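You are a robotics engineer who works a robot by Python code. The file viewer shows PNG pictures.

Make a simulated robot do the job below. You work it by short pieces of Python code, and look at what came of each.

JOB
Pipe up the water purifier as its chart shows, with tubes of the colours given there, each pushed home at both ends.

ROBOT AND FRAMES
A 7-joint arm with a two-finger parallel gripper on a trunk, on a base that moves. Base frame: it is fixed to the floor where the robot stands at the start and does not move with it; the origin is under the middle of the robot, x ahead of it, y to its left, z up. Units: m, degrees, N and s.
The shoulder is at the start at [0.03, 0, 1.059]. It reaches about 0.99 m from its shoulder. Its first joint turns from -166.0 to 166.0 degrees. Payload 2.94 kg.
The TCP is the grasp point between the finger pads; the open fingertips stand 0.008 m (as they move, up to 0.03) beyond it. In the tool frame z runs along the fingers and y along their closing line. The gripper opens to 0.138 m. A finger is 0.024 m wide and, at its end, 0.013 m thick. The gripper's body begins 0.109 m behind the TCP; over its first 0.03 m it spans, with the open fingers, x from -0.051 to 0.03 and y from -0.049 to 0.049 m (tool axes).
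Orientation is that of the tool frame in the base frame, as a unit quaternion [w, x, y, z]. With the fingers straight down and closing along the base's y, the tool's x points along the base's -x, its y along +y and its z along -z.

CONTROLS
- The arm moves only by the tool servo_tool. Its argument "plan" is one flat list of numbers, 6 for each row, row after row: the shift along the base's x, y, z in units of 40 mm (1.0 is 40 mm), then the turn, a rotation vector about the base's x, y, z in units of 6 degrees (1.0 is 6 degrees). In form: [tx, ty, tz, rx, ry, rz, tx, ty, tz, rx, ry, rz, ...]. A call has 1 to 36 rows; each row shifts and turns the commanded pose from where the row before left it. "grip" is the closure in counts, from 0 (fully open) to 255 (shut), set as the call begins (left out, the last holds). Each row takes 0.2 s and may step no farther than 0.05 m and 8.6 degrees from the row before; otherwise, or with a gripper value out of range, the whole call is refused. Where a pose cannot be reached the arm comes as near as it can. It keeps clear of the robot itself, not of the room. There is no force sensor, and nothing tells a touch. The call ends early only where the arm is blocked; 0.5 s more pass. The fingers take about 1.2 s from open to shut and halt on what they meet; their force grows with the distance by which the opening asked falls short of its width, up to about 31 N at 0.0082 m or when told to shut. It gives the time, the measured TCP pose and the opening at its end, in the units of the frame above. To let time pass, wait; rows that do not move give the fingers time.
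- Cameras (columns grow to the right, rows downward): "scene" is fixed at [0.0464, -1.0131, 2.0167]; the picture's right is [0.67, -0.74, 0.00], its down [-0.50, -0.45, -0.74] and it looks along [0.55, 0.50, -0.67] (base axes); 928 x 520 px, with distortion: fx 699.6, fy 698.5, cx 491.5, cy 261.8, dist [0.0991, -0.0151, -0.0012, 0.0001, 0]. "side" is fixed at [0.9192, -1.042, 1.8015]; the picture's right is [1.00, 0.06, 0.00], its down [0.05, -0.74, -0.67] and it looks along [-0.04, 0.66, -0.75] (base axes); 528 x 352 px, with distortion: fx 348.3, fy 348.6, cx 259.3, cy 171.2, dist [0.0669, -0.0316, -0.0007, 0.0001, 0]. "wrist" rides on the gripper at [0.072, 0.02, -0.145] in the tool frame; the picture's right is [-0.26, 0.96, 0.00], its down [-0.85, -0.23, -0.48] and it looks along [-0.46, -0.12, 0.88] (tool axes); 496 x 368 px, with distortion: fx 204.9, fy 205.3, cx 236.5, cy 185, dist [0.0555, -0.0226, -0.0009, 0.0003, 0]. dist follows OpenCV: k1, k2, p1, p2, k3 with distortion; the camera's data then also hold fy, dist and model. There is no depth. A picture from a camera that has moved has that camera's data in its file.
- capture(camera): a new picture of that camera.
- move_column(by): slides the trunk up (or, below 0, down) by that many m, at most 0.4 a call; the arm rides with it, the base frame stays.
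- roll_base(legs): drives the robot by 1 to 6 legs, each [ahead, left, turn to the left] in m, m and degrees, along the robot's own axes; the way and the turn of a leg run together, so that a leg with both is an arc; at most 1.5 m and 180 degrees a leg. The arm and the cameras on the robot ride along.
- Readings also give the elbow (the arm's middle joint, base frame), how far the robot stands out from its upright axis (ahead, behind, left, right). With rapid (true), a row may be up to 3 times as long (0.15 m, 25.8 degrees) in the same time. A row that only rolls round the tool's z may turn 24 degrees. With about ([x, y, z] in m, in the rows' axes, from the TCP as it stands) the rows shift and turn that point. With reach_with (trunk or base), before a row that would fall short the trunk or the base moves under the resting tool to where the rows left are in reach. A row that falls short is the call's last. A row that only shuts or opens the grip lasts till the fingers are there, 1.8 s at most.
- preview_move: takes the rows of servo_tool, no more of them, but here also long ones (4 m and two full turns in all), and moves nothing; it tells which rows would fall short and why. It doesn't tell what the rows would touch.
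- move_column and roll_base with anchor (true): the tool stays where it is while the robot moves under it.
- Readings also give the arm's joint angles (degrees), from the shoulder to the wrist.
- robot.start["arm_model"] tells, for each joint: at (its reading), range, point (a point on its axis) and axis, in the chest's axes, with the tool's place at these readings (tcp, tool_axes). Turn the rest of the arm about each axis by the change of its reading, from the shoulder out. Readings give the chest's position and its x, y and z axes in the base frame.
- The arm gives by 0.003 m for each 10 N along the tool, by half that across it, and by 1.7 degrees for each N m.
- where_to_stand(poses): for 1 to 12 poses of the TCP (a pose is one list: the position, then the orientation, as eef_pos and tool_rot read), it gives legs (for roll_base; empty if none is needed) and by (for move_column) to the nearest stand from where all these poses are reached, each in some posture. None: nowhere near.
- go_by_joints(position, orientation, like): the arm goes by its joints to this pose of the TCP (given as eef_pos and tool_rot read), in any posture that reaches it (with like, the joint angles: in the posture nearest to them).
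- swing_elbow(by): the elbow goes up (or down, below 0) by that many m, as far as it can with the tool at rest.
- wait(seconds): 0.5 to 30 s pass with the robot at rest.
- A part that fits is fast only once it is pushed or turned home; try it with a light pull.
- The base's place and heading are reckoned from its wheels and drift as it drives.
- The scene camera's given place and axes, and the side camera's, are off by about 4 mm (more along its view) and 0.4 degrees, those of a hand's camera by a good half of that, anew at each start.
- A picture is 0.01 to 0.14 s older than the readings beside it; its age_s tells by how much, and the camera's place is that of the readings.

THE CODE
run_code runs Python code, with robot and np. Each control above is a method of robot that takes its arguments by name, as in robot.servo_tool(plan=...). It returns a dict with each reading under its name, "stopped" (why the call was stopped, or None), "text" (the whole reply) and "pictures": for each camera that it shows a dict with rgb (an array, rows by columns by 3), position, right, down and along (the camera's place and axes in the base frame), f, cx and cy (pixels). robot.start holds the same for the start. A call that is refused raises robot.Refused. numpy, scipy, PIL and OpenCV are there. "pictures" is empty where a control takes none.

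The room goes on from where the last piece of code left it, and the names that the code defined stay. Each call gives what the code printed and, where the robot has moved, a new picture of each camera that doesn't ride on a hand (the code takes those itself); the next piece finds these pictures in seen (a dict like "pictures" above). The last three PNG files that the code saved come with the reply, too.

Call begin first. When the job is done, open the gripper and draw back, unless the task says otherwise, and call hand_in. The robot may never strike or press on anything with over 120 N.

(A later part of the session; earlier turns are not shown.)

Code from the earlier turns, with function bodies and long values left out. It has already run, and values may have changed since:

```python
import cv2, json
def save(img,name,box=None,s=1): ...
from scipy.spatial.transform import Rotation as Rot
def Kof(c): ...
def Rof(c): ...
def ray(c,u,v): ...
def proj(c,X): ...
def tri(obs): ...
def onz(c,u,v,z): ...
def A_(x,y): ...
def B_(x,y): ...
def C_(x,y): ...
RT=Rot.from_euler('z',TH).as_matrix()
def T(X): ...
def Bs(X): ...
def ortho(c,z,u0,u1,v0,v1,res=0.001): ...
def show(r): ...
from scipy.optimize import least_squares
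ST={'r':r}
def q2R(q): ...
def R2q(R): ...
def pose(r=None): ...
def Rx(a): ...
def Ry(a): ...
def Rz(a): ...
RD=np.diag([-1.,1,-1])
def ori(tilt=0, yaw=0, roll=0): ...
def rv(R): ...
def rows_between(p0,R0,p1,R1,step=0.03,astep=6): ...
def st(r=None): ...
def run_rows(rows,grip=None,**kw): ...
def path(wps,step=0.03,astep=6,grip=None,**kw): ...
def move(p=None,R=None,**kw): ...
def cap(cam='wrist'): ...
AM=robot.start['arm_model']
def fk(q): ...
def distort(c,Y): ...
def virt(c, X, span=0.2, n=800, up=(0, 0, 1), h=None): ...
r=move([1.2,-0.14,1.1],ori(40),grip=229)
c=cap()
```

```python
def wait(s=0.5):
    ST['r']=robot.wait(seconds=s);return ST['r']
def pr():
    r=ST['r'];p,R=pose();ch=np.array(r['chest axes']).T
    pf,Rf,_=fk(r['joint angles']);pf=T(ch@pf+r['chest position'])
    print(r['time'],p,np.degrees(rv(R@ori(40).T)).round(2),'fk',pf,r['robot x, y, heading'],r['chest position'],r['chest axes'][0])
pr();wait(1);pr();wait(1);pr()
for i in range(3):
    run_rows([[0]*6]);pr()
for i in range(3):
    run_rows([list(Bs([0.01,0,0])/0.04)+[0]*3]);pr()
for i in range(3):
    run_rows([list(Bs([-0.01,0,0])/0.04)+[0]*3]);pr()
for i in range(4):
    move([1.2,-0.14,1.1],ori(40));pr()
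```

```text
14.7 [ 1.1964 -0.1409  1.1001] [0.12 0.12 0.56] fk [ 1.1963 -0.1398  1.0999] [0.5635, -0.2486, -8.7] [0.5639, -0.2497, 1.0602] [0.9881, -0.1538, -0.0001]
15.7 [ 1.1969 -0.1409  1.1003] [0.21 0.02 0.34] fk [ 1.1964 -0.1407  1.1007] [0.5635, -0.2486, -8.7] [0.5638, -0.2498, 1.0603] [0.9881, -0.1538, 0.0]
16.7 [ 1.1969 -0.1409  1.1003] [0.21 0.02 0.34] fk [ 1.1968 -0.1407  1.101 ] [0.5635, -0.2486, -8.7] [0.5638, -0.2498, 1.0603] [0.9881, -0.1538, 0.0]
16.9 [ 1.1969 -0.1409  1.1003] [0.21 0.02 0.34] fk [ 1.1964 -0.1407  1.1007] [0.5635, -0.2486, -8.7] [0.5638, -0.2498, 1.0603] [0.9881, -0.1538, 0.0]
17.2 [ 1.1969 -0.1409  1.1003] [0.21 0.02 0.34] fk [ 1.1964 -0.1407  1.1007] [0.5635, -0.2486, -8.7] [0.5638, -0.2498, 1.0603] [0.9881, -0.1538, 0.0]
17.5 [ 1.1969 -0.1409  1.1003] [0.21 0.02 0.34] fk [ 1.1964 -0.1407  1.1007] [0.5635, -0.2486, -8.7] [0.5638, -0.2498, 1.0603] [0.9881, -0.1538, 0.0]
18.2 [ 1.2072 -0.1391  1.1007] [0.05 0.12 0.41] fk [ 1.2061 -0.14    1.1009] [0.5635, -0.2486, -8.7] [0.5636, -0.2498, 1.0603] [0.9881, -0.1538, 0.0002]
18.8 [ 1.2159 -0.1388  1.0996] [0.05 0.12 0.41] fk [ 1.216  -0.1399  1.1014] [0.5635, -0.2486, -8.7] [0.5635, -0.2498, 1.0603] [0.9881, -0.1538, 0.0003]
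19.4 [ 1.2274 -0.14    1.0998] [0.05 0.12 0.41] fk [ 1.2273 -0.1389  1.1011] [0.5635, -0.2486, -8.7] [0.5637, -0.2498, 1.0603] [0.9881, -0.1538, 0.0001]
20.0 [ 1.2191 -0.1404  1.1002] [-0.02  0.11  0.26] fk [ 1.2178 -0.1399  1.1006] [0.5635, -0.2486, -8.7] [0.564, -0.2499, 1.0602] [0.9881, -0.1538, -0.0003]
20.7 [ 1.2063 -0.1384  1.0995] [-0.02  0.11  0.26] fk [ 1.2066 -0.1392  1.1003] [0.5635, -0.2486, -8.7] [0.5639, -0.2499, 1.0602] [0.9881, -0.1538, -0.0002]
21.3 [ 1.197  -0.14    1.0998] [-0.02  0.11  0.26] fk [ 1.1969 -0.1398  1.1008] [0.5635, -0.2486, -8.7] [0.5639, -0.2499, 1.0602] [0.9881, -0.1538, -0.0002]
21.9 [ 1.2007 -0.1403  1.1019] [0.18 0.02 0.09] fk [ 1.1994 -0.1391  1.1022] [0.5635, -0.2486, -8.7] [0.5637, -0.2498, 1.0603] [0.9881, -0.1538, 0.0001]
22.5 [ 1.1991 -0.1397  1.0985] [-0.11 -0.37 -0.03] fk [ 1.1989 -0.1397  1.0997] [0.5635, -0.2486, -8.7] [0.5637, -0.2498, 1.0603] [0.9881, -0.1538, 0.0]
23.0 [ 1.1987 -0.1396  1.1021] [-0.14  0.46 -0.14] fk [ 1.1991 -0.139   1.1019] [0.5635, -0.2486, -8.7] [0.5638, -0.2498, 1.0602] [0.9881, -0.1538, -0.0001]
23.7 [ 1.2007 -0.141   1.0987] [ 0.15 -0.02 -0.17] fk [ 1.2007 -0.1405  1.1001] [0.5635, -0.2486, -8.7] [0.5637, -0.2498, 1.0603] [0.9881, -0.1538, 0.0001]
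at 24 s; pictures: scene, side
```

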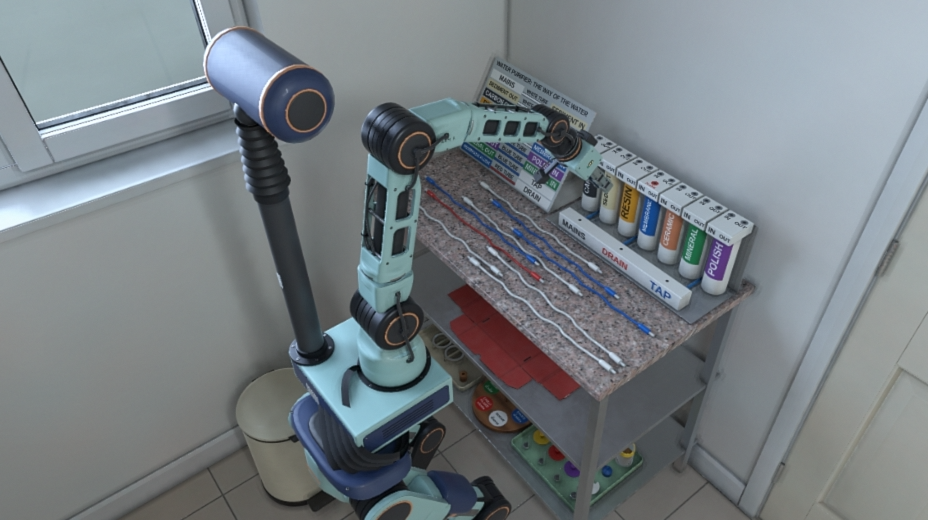

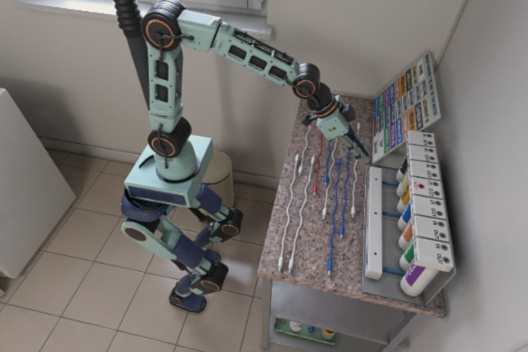

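```python
CMD=[np.array([1.2003,-0.1403,1.0995]),ori(40)]
LOG=[]
def run_rows(rows,grip=None,**kw):
    for i in range(0,len(rows),36):
        ch=rows[i:i+36]
        a=dict(plan=[float(x) for row in ch for x in row],**kw)
        if grip is not None: a['grip']=int(grip)
        r=robot.servo_tool(**a);ST['r']=r
        for row in ch:
            CMD[0]=CMD[0]+T(np.array(row[:3])*0.04)
            CMD[1]=Rot.from_rotvec(np.radians(T(np.array(row[3:])*6))).as_matrix()@CMD[1]
        pm,Rm=pose();ST['err']=(pm-CMD[0],np.degrees(rv(Rm@CMD[1].T)))
        if r['stopped']:
            print('STOPPED',r['stopped'],ST['err']);CMD[0],CMD[1]=pm,Rm
            raise RuntimeError('stopped: '+str(r['stopped']))
        LOG.append((CMD[0].copy(),CMD[1].copy(),pm,Rm,r['joint angles']))
    return r
def path(wps,step=0.03,astep=6,grip=None,**kw):
    p,R=CMD;rows=[]
    for p1,R1 in wps:
        p1=p if p1 is None else np.array(p1,float);R1=R if R1 is None else R1
        rows+=rows_between(p,R,p1,R1,step,astep);p,R=p1,R1
    return run_rows(rows,grip,**kw)
def cap(cam='wrist'):
    r=robot.capture(camera=cam);c=r['pictures'][cam]
    if 'eef_pos' in r: ST['r']=r
    c['tool']=pose();c['w']=ST['r']['gripper_width'];c['cmd']=(CMD[0].copy(),CMD[1].copy());c['q']=ST['r']['joint angles']
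    return c
CAL=[]
views=[([1.38,-0.14,1.10],ori(30)),([1.40,-0.14,1.09],ori(10)),([1.40,0.0,1.09],ori(20)),([1.39,0.03,1.09],ori(40)),([1.39,-0.06,1.09],ori(35,25)),([1.39,-0.2,1.09],ori(35,-25)),([1.40,-0.3,1.09],ori(20)),([1.39,-0.33,1.09],ori(40)),([1.39,-0.26,1.09],ori(25,25))]
for p,R in views:
    move(p,R,grip=0);wait(0.5);CAL.append(cap());print(ST['err'],ST['r']['joint angles'])
save(CAL[1]['rgb'],'a.png',s=2)
save(virt(CAL[1],[1.41,-0.14,1.009],0.2,1000,h=600)['rgb'],'b.png')
save(virt(CAL[3],[1.41,0.03,1.009],0.2,1000,h=600)['rgb'],'c.png')
```

```text
(array([ 0.0025, -0.0003, -0.0011]), array([ 0.158 ,  0.0167, -0.1554])) [0.5, 42.6, 3.1, 47.6, -3.3, 59.6, 2.8]
(array([-0.0102, -0.0007,  0.0047]), array([  0.0552, -13.3814,  -0.0659])) [-0.1, 60.4, 7.1, 12.4, -7.4, 84.0, 2.2]
(array([-0.0131, -0.0007,  0.0056]), array([  0.2416, -13.3251,   0.1212])) [-14.2, 45.2, -1.2, 44.7, -8.0, 57.8, 16.3]
(array([-0.0131, -0.0005,  0.0066]), array([  0.1483, -13.5304,   0.1014])) [-29.0, 33.1, -15.9, 77.2, -20.8, 20.9, 36.1]
(array([-0.0143, -0.0009,  0.0053]), array([  5.6867, -12.265 ,   0.0505])) [20.6, 35.8, 34.2, 74.9, -2.5, 28.3, -22.7]
(array([-0.012 , -0.0021,  0.0067]), array([ -5.5303, -12.4391,   0.1677])) [-15.7, 33.4, -19.3, 74.8, -21.1, 31.1, 43.0]
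(array([-0.0123, -0.0016,  0.0048]), array([  0.3011, -13.3171,  -0.2169])) [18.0, 45.2, 10.1, 45.3, -0.4, 57.3, -12.0]
(array([-0.0116, -0.0005,  0.005 ]), array([  0.119 , -13.5303,  -0.1529])) [33.5, 33.7, 22.8, 78.0, 10.0, 19.4, -27.5]
(array([-0.0123, -0.0015,  0.0068]), array([  5.585 , -11.9459,   0.1138])) [29.4, 45.3, 27.9, 50.5, 4.3, 56.5, -40.4]
at 42 s; pictures: scene, side, a.png, b.png, c.png
```

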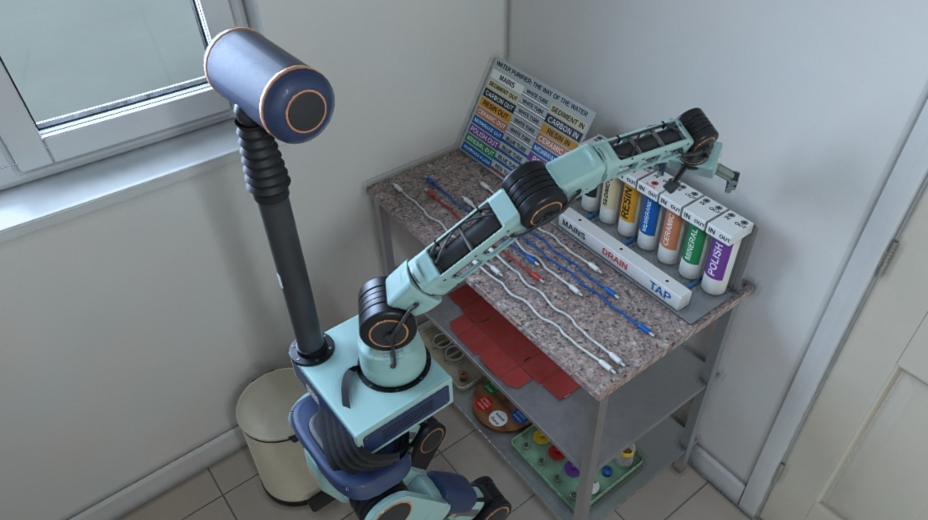

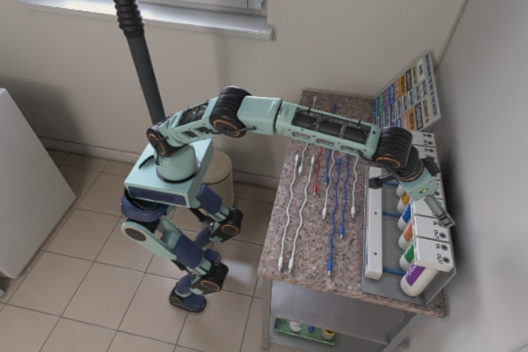

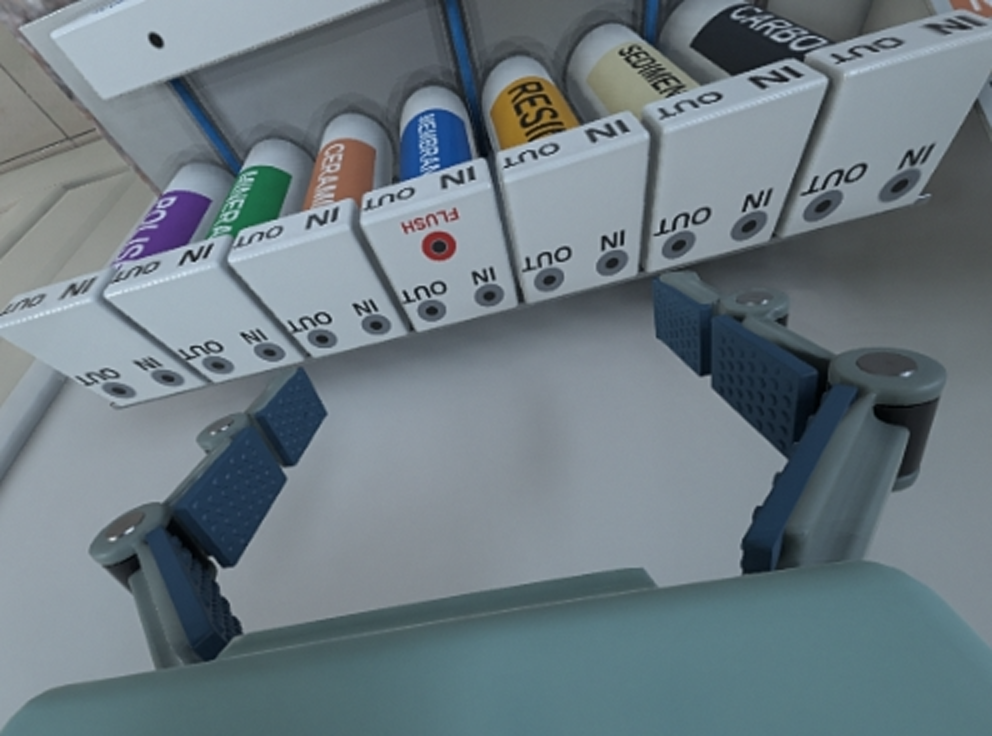

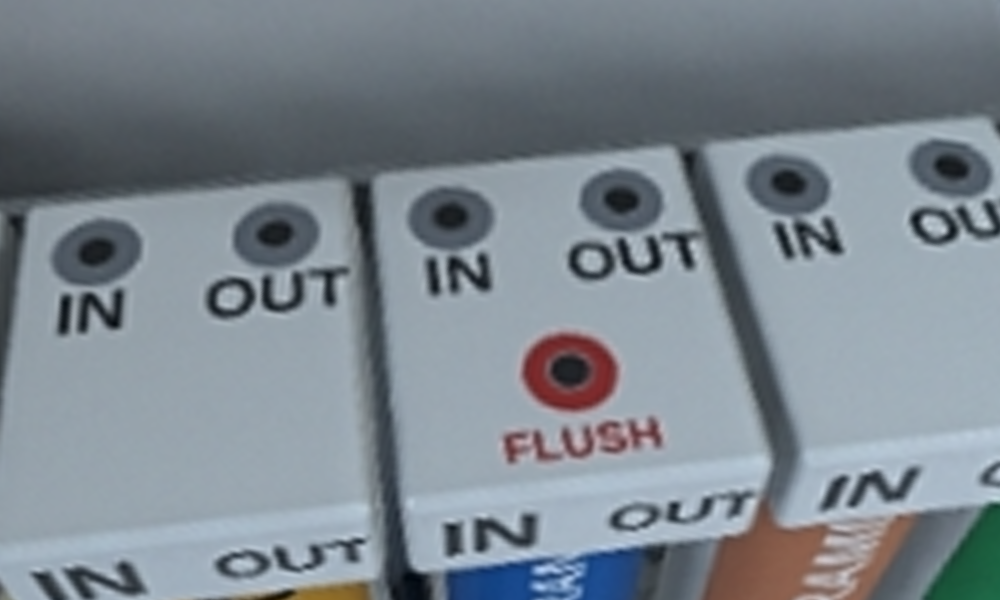

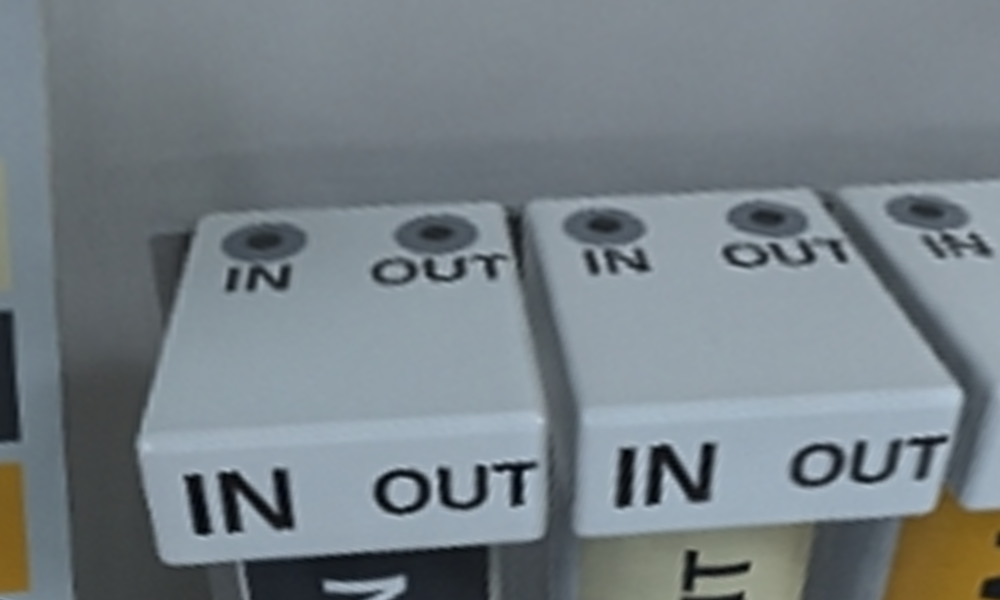

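```python
def resync():
    pm,Rm=pose();CMD[0],CMD[1]=pm.copy(),Rm.copy()
def run_rows(rows,grip=None,tol=0.007,**kw):
    for i in range(0,len(rows),36):
        ch=rows[i:i+36]
        a=dict(plan=[float(x) for row in ch for x in row],**kw)
        if grip is not None: a['grip']=int(grip)
        r=robot.servo_tool(**a);ST['r']=r
        for row in ch:
            CMD[0]=CMD[0]+T(np.array(row[:3])*0.04)
            CMD[1]=Rot.from_rotvec(np.radians(T(np.array(row[3:])*6))).as_matrix()@CMD[1]
        pm,Rm=pose();ST['err']=(pm-CMD[0],np.degrees(rv(Rm@CMD[1].T)))
        if r['stopped'] or np.linalg.norm(ST['err'][0])>tol or np.linalg.norm(ST['err'][1])>2.5:
            print('OFF',r['stopped'],ST['err']);print(r['text']);resync()
            raise RuntimeError('move ended off its aim')
        LOG.append((CMD[0].copy(),CMD[1].copy(),pm,Rm,r['joint angles']))
    return r
resync()
move([1.15,-0.15,1.12],ori(35));st()
r=robot.move_column(by=0.08);ST['r']=r;st()
r=robot.roll_base(legs=[[0.04,0,0]]);ST['r']=r;st();wait(1);st();print(ST['r']['text'])
resync();LOG=[]
CAL=[]
views=[([1.36,-0.14,1.10],ori(35)),([1.39,-0.14,1.07],ori(20)),([1.39,0.0,1.07],ori(25)),([1.39,0.02,1.08],ori(45)),([1.39,-0.06,1.08],ori(35,25)),([1.39,-0.2,1.08],ori(35,-25)),([1.39,-0.3,1.07],ori(25)),([1.39,-0.33,1.08],ori(45)),([1.39,-0.26,1.08],ori(30,25)),([1.38,-0.14,1.08],ori(30,0,40)),([1.38,-0.14,1.09],ori(30,0,-40)),([1.25,-0.14,1.12],ori(20)),([1.25,-0.14,0.98],ori(20)),([1.25,-0.28,0.95],ori(25)),([1.25,0.0,0.95],ori(25))]
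for p,R in views:
    move(p,R,grip=0);wait(0.5);CAL.append(cap());print(ST['err'],ST['r']['joint angles'])
save(CAL[-1]['rgb'],'a.png',s=2)
```

```text
t 44.3 p [ 1.1514 -0.1495  1.1182] z [ 0.572 -0.002 -0.82 ] y [ 0.004  1.    -0.   ] w 0.138 q [23.6, -1.5, 23.5, 109.7, 0.3, 36.8, 0.6] chest z 1.0583 
t 45.8 p [ 1.1516 -0.1501  1.1985] z [ 0.569  0.002 -0.822] y [0.001 1.    0.003] w 0.138 q [27.9, -1.5, 27.8, 109.5, 0.7, 37.0, 0.2] chest z 1.1395 
t 46.9 p [ 1.1909 -0.1487  1.199 ] z [ 0.57   0.002 -0.821] y [0.    1.    0.003] w 0.138 q [27.9, -1.5, 27.8, 109.5, 0.7, 37.1, 0.1] chest z 1.1391 
t 47.9 p [ 1.1908 -0.1488  1.1992] z [ 0.57   0.002 -0.821] y [0.    1.    0.003] w 0.138 q [27.9, -1.5, 27.8, 109.5, 0.7, 37.0, 0.1] chest z 1.1391 
time: 47.9
eef_pos: [1.1511, -0.3393, 1.1992]
tool_rot: [0.298, 0.078, 0.951, -0.023]
gripper_width: 0.138
joint angles: [27.9, -1.5, 27.8, 109.5, 0.7, 37.0, 0.1]
elbow: [0.6572, -0.2609, 1.5006]
trunk travel left (down, up): [-0.359, 0.094]
robot x, y, heading: [0.6052, -0.2581, -8.8]
stands out: [0.57, 0.283, 0.283, 0.283]
chest position: [0.6037, -0.2565, 1.1391]
chest axes: [[0.9881, -0.1541, 0.0], [0.1541, 0.9881, 0.0], [0.0, 0.0, 1.0]]
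(array([ 0.0013, -0.0012, -0.0017]), array([-0.304 ,  0.0684, -0.0538])) [13.5, 30.7, 21.0, 85.3, -22.6, 32.1, 17.5]
(array([ 0.0003, -0.0004, -0.0015]), array([-0.0551,  0.5793,  0.0915])) [9.7, 47.2, 22.1, 56.4, -20.2, 59.5, 10.8]
(array([ 0.0017, -0.0006,  0.0023]), array([ 0.0226, -0.0308, -0.3295])) [-3.8, 46.6, 20.0, 58.4, -26.0, 54.2, 26.6]
(array([ 0.0016, -0.0013,  0.0001]), array([ 0.0284,  0.0544, -0.3701])) [-15.1, 35.5, 3.8, 83.4, -41.5, 22.7, 51.1]
(array([ 0.0017, -0.0004,  0.0011]), array([ 0.0828, -0.2441,  0.3301])) [22.1, 43.6, 41.6, 74.7, -24.6, 37.1, -7.0]
(array([ 0.    , -0.0013,  0.0013]), array([0.3046, 0.1293, 0.1202])) [5.1, 37.5, 10.3, 75.1, -33.7, 40.3, 47.5]
(array([ 0.0005, -0.0007,  0.0002]), array([ 0.0973, -0.0248,  0.3891])) [28.5, 47.7, 29.7, 59.5, -20.7, 52.8, -2.9]
(array([ 0.0014,  0.0007, -0.0004]), array([-0.0324, -0.0567,  0.0992])) [40.8, 39.7, 33.9, 83.5, -18.6, 18.9, -6.1]
(array([ 0.0027, -0.0011, -0.0003]), array([-0.1871, -0.0082,  0.0778])) [37.0, 50.9, 44.7, 60.5, -19.6, 53.0, -28.8]
(array([ 0.0013, -0.0021,  0.001 ]), array([ 0.1279,  0.1717, -0.0836])) [11.1, 37.3, 19.1, 74.9, -19.0, 40.4, 53.0]
(array([ 0.0015, -0.0016, -0.0003]), array([ 0.0462, -0.0985, -0.0524])) [20.9, 40.2, 36.6, 74.1, -35.4, 44.7, -17.4]
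(array([ 0.0034, -0.0025,  0.0004]), array([ 0.0518,  0.0016, -0.2471])) [24.0, 22.3, 32.8, 91.0, -17.8, 50.9, 14.2]
(array([0.002 , 0.0008, 0.0005]), array([ 0.0213, -0.1142, -0.0205])) [19.2, 31.2, 26.5, 102.0, -27.5, 31.9, 23.3]
(array([-0.0013,  0.0009,  0.0017]), array([-0.2217,  0.0616,  0.2014])) [37.4, 34.6, 28.5, 105.1, -26.1, 21.1, 6.1]
(array([ 0.0026, -0.0021, -0.0002]), array([-0.2407, -0.1645, -0.1539])) [-10.1, 33.3, 9.8, 102.5, -33.3, 23.8, 45.8]
at 82 s; pictures: scene, side, a.png
```

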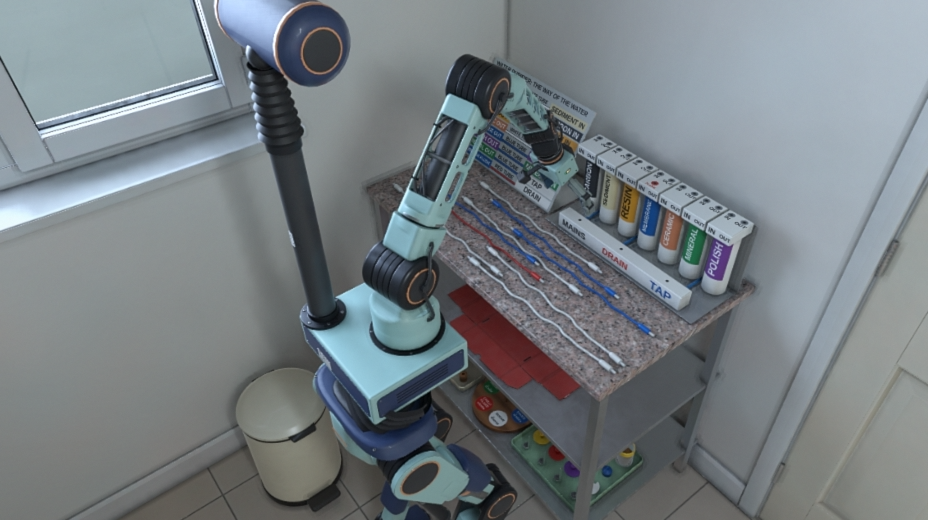

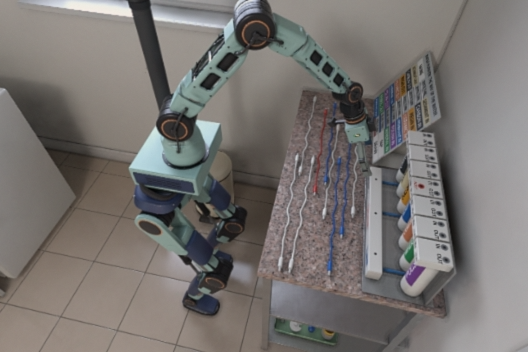

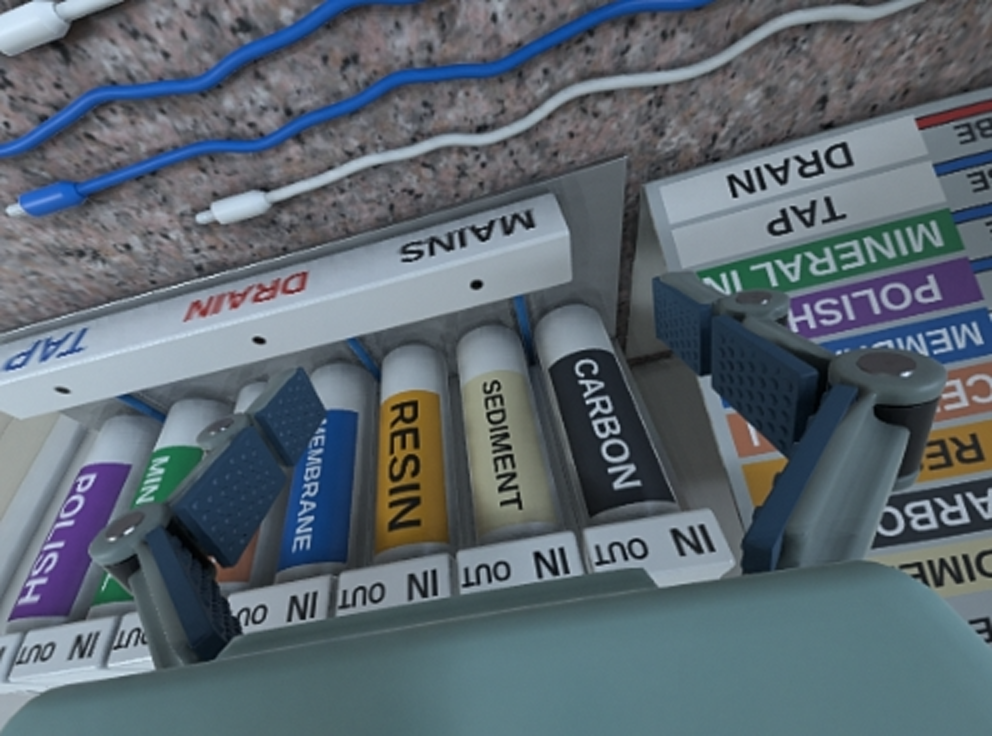

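```python
def camT(c): return T(c['position']),RT.T@Rof(c)
for c in CAL[:4]:
    p,R=c['tool'];o,Rc=camT(c);print(R.T@(o-p),(R.T@Rc).ravel())
ims=[ortho(c,1.009,1.35,1.47,-0.42,0.13,0.0005) for c in CAL[:6]]
save(np.vstack(ims),'a.png')
ims=[ortho(c,0.846,1.25,1.35,-0.42,0.13,0.0005) for c in CAL[9:]]
save(np.vstack(ims),'b.png')
```

```text
[ 0.0704  0.0203 -0.145 ] [-0.2617 -0.849  -0.4591  0.9651 -0.2309 -0.1234 -0.0012 -0.4753  0.8798]
[ 0.0726  0.0185 -0.1469] [-0.2614 -0.8486 -0.4599  0.9652 -0.23   -0.1243 -0.0001 -0.4764  0.8792]
[ 0.0731  0.0193 -0.1452] [-0.2629 -0.8473 -0.4615  0.9649 -0.2309 -0.1256 -0.0001 -0.4782  0.8782]
[ 0.0703  0.0202 -0.1452] [-0.2629 -0.8484 -0.4594  0.9648 -0.2304 -0.1267  0.0018 -0.4765  0.8792]
at 82 s; pictures: a.png, b.png
```

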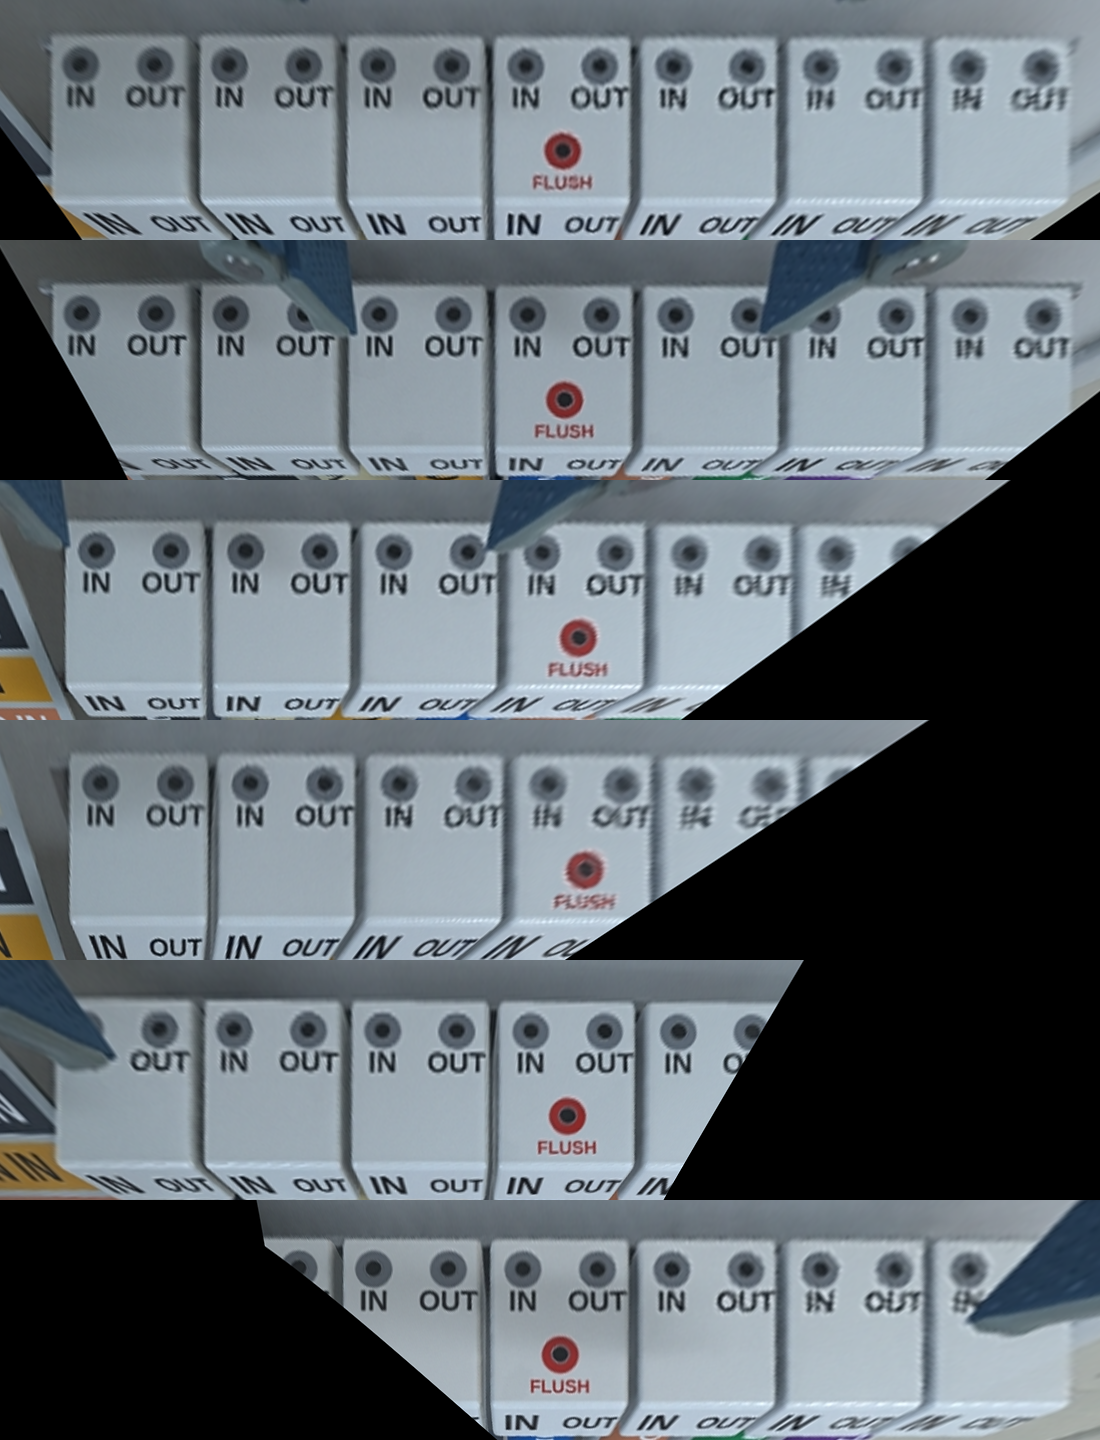

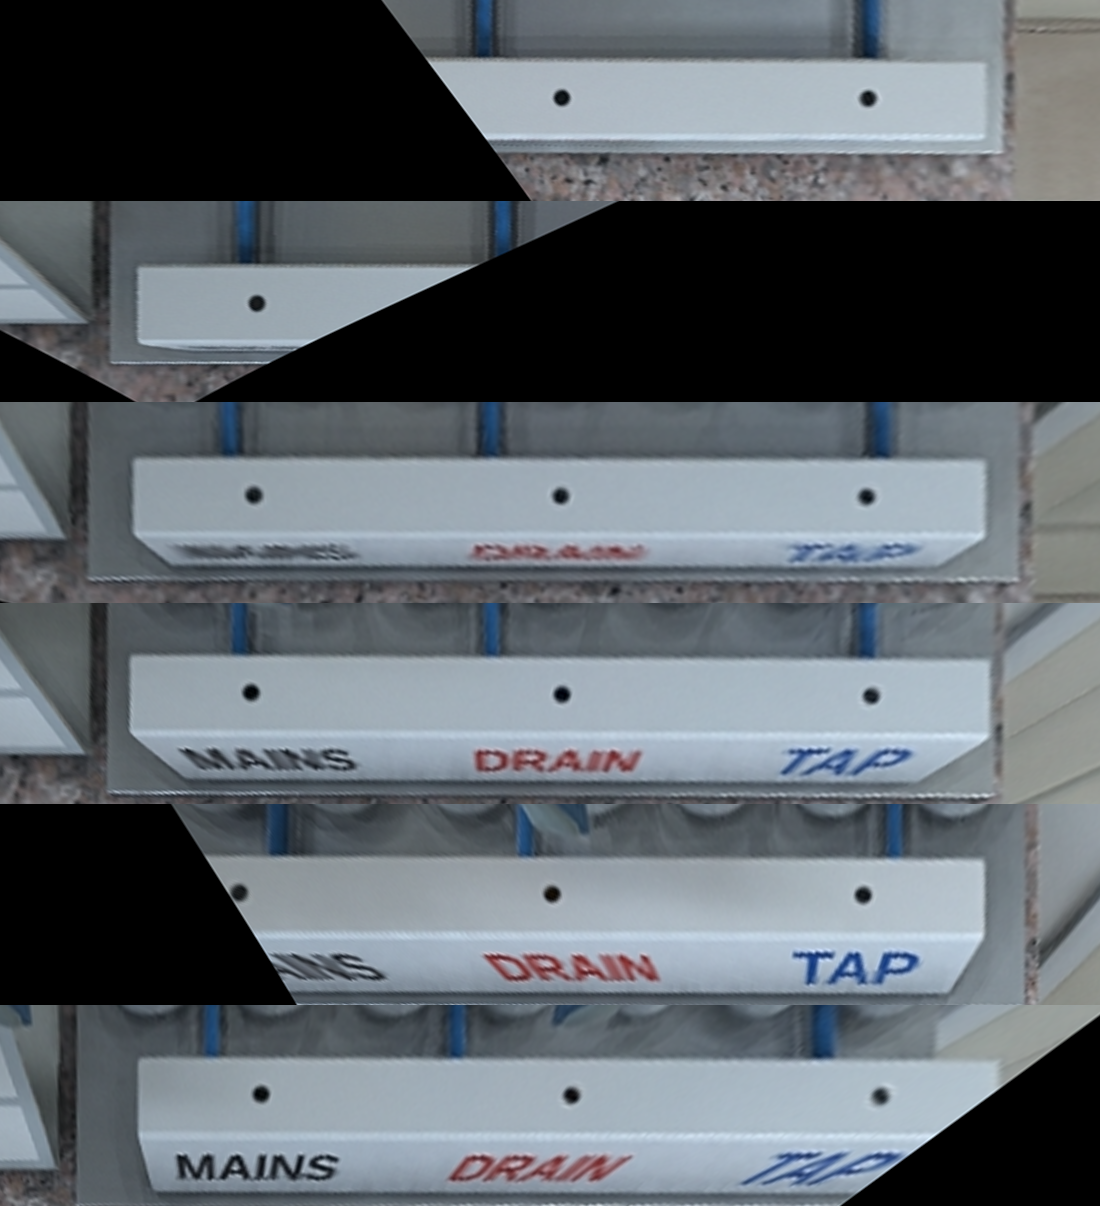

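```python
def projT(c,X):
    X=np.atleast_2d(np.array(X,float));mx,my=distort(c,(Bs(X)-c['position'])@Rof(c));return np.stack([mx,my],1)
def patch(c,X,half=0.018,res=0.00025,eu=(1,0,0),ev=(0,1,0)):
    n=int(round(half/res));a=-np.arange(-n,n+1)*res
    U,V=np.meshgrid(a,a,indexing='ij')
    Q=np.array(X)+U.reshape(-1,1)*np.array(eu)+V.reshape(-1,1)*np.array(ev)
    m=projT(c,Q).astype(np.float32)
    h,w=c['rgb'].shape[:2]
    ok=((m[:,0]>1)&(m[:,0]<w-2)&(m[:,1]>1)&(m[:,1]<h-2)).reshape(U.shape)
    return cv2.remap(c['rgb'],m[:,0].reshape(U.shape),m[:,1].reshape(U.shape),cv2.INTER_CUBIC),ok
def tmpl(kind,res=0.00025):
    n=int(round((0.0105 if kind!='low' else 0.008)/res));a=np.arange(-n,n+1)*res;rr=np.hypot(*np.meshgrid(a,a))
    t=np.ones_like(rr)
    if kind=='top': t[rr<0.0088]=0.55
    if kind=='flush': t[rr<0.0088]=0.3
    t[rr<0.0038]=0.15
    return cv2.GaussianBlur(t.astype(np.float32),(0,0),0.0007/res)
TM={k:tmpl(k) for k in ['top','flush','low']}
def find_port(c,X,kind,search=0.008,res=0.00025):
    t=TM[kind];im,ok=patch(c,X,t.shape[0]//2*res+search,res)
    g=im.astype(np.float32).mean(2);s=cv2.matchTemplate(g,t,cv2.TM_CCOEFF_NORMED)
    i,j=np.unravel_index(s.argmax(),s.shape)
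    if i in(0,s.shape[0]-1) or j in (0,s.shape[1]-1) or not ok[i:i+t.shape[0],j:j+t.shape[1]].all(): return None,0
    di=0.5*(s[i-1,j]-s[i+1,j])/(s[i-1,j]-2*s[i,j]+s[i+1,j]);dj=0.5*(s[i,j-1]-s[i,j+1])/(s[i,j-1]-2*s[i,j]+s[i,j+1])
    m=s.shape[0]//2
    return np.array(X)+np.array([-(i+di-m)*res,-(j+dj-m)*res,0]),s[i,j]
PORT={i:np.array([1.428,-0.1425+(6.5-i)*0.0352,1.016]) for i in range(14)}
PORT['F']=np.array([1.388,-0.1425,1.016]);PORT['M']=np.array([1.299,0.008,0.852]);PORT['D']=np.array([1.299,-0.1425,0.852]);PORT['T']=np.array([1.299,-0.293,0.852])
KIND={k:('top' if isinstance(k,int) else 'flush' if k=='F' else 'low') for k in PORT}
def detect(c,search=0.008,thr=0.9):
    out={}
    for k,X in PORT.items():
        Y,s=find_port(c,X,KIND[k],search)
        if s>thr: out[k]=(projT(c,Y)[0],s,Y)
    return out
DET=[detect(c) for c in CAL]
for d in DET: print({k:(round(float(v[1]),2),(1000*(v[2]-PORT[k]))[:2].round(1).tolist()) for k,v in d.items()})
```

```text
{0: (0.98, [0.9, -5.1]), 1: (0.97, [0.9, -5.6]), 2: (0.98, [0.6, -6.0]), 3: (0.97, [0.6, -6.4]), 4: (0.98, [0.4, -6.8]), 5: (0.97, [0.3, -7.0]), 6: (0.97, [0.2, -7.3]), 7: (0.97, [0.2, -7.5]), 8: (0.98, [-0.0, -7.7]), 9: (0.96, [-0.0, -7.8]), 10: (0.98, [-0.4, -7.9]), 'F': (0.98, [-0.6, -7.4])}
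{0: (0.98, [-0.9, -5.5]), 1: (0.97, [-0.9, -6.1]), 2: (0.98, [-1.2, -6.6]), 4: (0.98, [-1.4, -7.6]), 'T': (1.0, [-0.7, -7.5])}
{0: (0.98, [-0.2, -6.9]), 1: (0.97, [-0.3, -7.5]), 'D': (0.99, [-0.0, -6.5])}
{}
{1: (0.98, [-0.8, -7.8])}
{4: (0.97, [0.1, -5.3]), 5: (0.97, [0.1, -5.7]), 6: (0.96, [-0.1, -6.0]), 7: (0.96, [-0.1, -6.3]), 8: (0.98, [-0.2, -6.6]), 9: (0.98, [-0.2, -6.8]), 10: (0.98, [-0.4, -6.9]), 11: (0.97, [-0.3, -7.3]), 12: (0.97, [-0.4, -7.3]), 'F': (0.97, [-0.8, -6.2]), 'T': (0.99, [1.4, -5.5])}
{5: (0.98, [0.4, -5.6]), 6: (0.98, [0.3, -6.1]), 7: (0.97, [0.1, -6.4]), 9: (0.97, [-0.1, -7.2]), 10: (0.98, [-0.2, -7.6]), 11: (0.98, [-0.3, -7.8]), 12: (0.98, [-0.6, -7.9]), 'F': (0.98, [-0.8, -6.3])}
{6: (0.97, [-3.1, -6.5]), 7: (0.97, [-3.0, -6.6]), 8: (0.97, [-3.2, -6.6]), 9: (0.97, [-3.2, -6.6]), 10: (0.98, [-3.4, -6.5]), 11: (0.97, [-3.3, -6.4]), 12: (0.98, [-3.6, -6.2]), 13: (0.96, [-3.6, -6.1]), 'F': (0.99, [-3.6, -6.8])}
{0: (0.96, [0.6, -2.9]), 1: (0.96, [0.8, -3.7]), 2: (0.97, [0.5, -4.6]), 7: (0.98, [-0.4, -6.8]), 8: (0.98, [-0.7, -7.2]), 9: (0.97, [-0.6, -7.3]), 10: (0.98, [-1.0, -7.3]), 11: (0.97, [-1.1, -7.3]), 12: (0.98, [-1.4, -7.2]), 13: (0.97, [-1.4, -7.0]), 'F': (0.99, [-1.0, -6.8])}
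{3: (0.98, [0.7, -6.8]), 4: (0.98, [0.5, -7.2]), 5: (0.98, [0.5, -7.5]), 6: (0.98, [0.3, -7.9]), 'F': (0.97, [-0.8, -7.8]), 'D': (1.0, [1.8, -7.0]), 'T': (0.99, [1.4, -6.9])}
{}
{3: (0.97, [2.6, -6.7]), 4: (0.97, [2.2, -7.2]), 5: (0.95, [2.2, -7.6]), 'M': (0.99, [1.9, -6.7]), 'D': (0.99, [1.5, -7.2]), 'T': (0.99, [1.2, -7.3])}
{'M': (0.99, [2.2, -6.4]), 'D': (0.99, [1.3, -7.6])}
{'D': (0.99, [0.8, -6.7]), 'T': (0.99, [0.3, -7.2])}
{'M': (0.99, [1.3, -7.8]), 'T': (0.98, [0.3, -7.4])}
at 82 s; pictures: none, as the robot has not moved
```

```python
for k in PORT: PORT[k]=PORT[k]+[0,-0.007,0]
DET=[detect(c,0.009,0.93) for c in CAL]
keys=list(PORT)
def camfix(c,o,Rc):
    d=dict(c);d['position']=Bs(o);Rb=RT@Rc;d['right'],d['down'],d['along']=Rb.T;return d
def rvm(v): return Rot.from_rotvec(v).as_matrix()
def ba(CAL,DET,usecam=True):
    n=len(CAL)
    def unpack(x): return x[:6],x[6:6+3*len(keys)].reshape(-1,3),x[6+3*len(keys):].reshape(n,6)
    def res(x):
        he,PX,ds=unpack(x);out=[]
        for c,d,e in zip(CAL,DET,ds):
            o,Rc=camT(c);o2=o+Rc@he[:3]+e[:3];R2=rvm(e[3:])@Rc@rvm(he[3:])
            cc=camfix(c,o2,R2)
            if d: out.append(((projT(cc,[PX[keys.index(k)] for k in d])-np.array([v[0] for v in d.values()]))/0.12).ravel())
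            out.append(e[:3]/0.0007);out.append(e[3:]/np.radians(0.15))
        out.append(he[:3]/0.003);out.append(he[3:]/np.radians(0.3))
        return np.concatenate(out)
    x0=np.concatenate([np.zeros(6),np.array([PORT[k] for k in keys]).ravel(),np.zeros(6*n)])
    s=least_squares(res,x0,x_scale=1e-3,loss='soft_l1');return s,unpack(s.x)
s,(he,PX,ds)=ba(CAL,DET)
print('rms',np.sqrt(np.mean(s.fun**2)),'he',he[:3]*1000,np.degrees(he[3:]))
cov=np.linalg.inv(s.jac.T@s.jac);print('sd',np.sqrt(np.diag(cov))[:9]*1000)
for k,X in zip(keys,PX): print(k,X)
print((ds[:,:3]*1000).round(2),np.degrees(ds[:,3:]).round(2))
print([len(d) for d in DET])
```

```text
rms 0.33442118710551666 he [0.4375 1.9516 2.5389] [ 0.156  -0.1476 -0.0991]
sd [0.7217 1.098  1.2833 1.9933 1.9284 1.8529 1.1081 0.9521 1.6394]
0 [1.4278 0.0766 1.0179]
1 [1.428  0.0417 1.0178]
2 [1.4278 0.0067 1.0177]
3 [ 1.4279 -0.0283  1.0177]
4 [ 1.4277 -0.0634  1.0177]
5 [ 1.4277 -0.0984  1.0177]
6 [ 1.4276 -0.1334  1.0176]
7 [ 1.4276 -0.1683  1.0176]
8 [ 1.4275 -0.2034  1.0176]
9 [ 1.4275 -0.2383  1.0176]
10 [ 1.4274 -0.2733  1.0175]
11 [ 1.4274 -0.3082  1.0176]
12 [ 1.4272 -0.3431  1.0176]
13 [ 1.4273 -0.3781  1.0175]
F [ 1.3874 -0.1508  1.0176]
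M [ 1.3015 -0.0005  0.853 ]
D [ 1.3014 -0.1507  0.8525]
T [ 1.3013 -0.3009  0.8523]
[[-0.45 -0.51 -0.18]
 [ 0.68  0.32 -0.26]
 [ 0.56 -0.5  -0.46]
 [-0.45  0.58  0.29]
 [-0.08 -0.51  0.33]
 [-0.   -0.51 -0.41]
 [-0.5   0.55 -0.11]
 [ 0.7  -0.1   0.37]
 [-1.21 -0.31  0.55]
 [ 0.08  0.38  0.1 ]
 [ 0.3   0.36  0.78]
 [-0.08  0.15 -0.39]
 [ 0.06  0.03 -0.36]
 [ 0.06  0.01  0.04]
 [ 0.04  0.02 -0.06]] [[ 0.03  0.04 -0.01]
 [ 0.02 -0.07  0.01]
 [-0.07  0.01  0.  ]
 [-0.01 -0.   -0.1 ]
 [ 0.04  0.02  0.01]
 [-0.03  0.04 -0.04]
 [ 0.06  0.04  0.05]
 [ 0.05 -0.07 -0.02]
 [-0.02 -0.01 -0.02]
 [ 0.04  0.08  0.06]
 [ 0.07 -0.08  0.  ]
 [-0.    0.03  0.03]
 [-0.04  0.04  0.11]
 [-0.   -0.01  0.01]
 [ 0.01  0.   -0.01]]
[15, 13, 11, 10, 9, 11, 9, 9, 11, 14, 13, 13, 4, 2, 3]
at 82 s; pictures: none, as the robot has not moved
```

```python
V2=[]
views=[([1.20,-0.13,0.88],ori(0)),([1.17,-0.13,0.88],ori(-20)),([1.17,-0.13,0.88],ori(-20,45)),([1.17,-0.13,0.88],ori(-20,90)),([1.17,-0.13,0.88],ori(-45,90)),([1.17,-0.13,0.88],ori(10,90)),([1.17,-0.13,0.88],ori(25,30)),([1.17,-0.13,0.88],ori(25,-40)),([1.17,-0.13,0.88],ori(0,-90)),([1.17,-0.13,0.88],ori(-35,-90))]
for p,R in views:
    move(p,R,grip=0);wait(0.5);V2.append(cap());print(ST['err'],ST['r']['joint angles'])
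save(V2[1]['rgb'],'a.png',s=2)
save(np.vstack([np.hstack([virt(c,[1.14,-0.15,0.81],0.08,400,up=(0,0,1))['rgb'] for c in V2[i:i+3]]) for i in (0,3,6)]),'b.png')
save(V2[4]['rgb'],'c.png',s=2)
```

```text
(array([ 0.0011, -0.0009,  0.0004]), array([ 0.0186, -0.2284,  0.0106])) [13.9, 44.5, 22.5, 94.1, -22.2, 45.6, 18.9]
(array([ 0.0024, -0.0007, -0.0007]), array([-0.1974, -0.2598,  0.136 ])) [11.9, 54.5, 22.8, 77.3, -17.7, 71.8, 14.2]
(array([ 0.0008, -0.0014,  0.0005]), array([ 0.0169, -0.4217,  0.1543])) [9.0, 52.6, 27.2, 83.5, -34.5, 69.5, -14.2]
(array([ 0.0031, -0.0016,  0.0004]), array([-0.018 , -0.0332,  0.2433])) [10.7, 47.0, 32.0, 97.9, -51.7, 58.8, -40.8]
(array([ 0.0027, -0.0016,  0.0003]), array([ 0.0668, -0.1559, -0.1992])) [-7.7, 55.2, 21.7, 89.6, -60.0, 76.9, -29.2]
(array([ 0.0009,  0.0003, -0.0008]), array([0.1625, 0.0708, 0.2718])) [37.0, 50.4, 47.2, 100.6, -34.8, 46.2, -66.3]
(array([ 0.0033, -0.0016, -0.0005]), array([-0.0164, -0.1453, -0.1726])) [31.2, 36.1, 30.4, 121.5, -19.7, 6.4, -19.2]
(array([ 0.0013, -0.002 ,  0.0002]), array([-0.3631, -0.0578,  0.0572])) [-47.2, 42.4, -41.8, 117.4, 21.7, 14.9, 37.1]
(array([ 0.0018, -0.0011, -0.0011]), array([-0.2358, -0.1005, -0.1936])) [-32.2, 46.6, -40.9, 100.9, 39.7, 47.8, 63.0]
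(array([ 0.0017, -0.0012, -0.0012]), array([ 0.1093, -0.1624,  0.3991])) [-1.5, 48.9, -22.8, 96.6, 58.1, 65.4, 35.3]
at 107 s; pictures: scene, side, a.png, b.png, c.png
```

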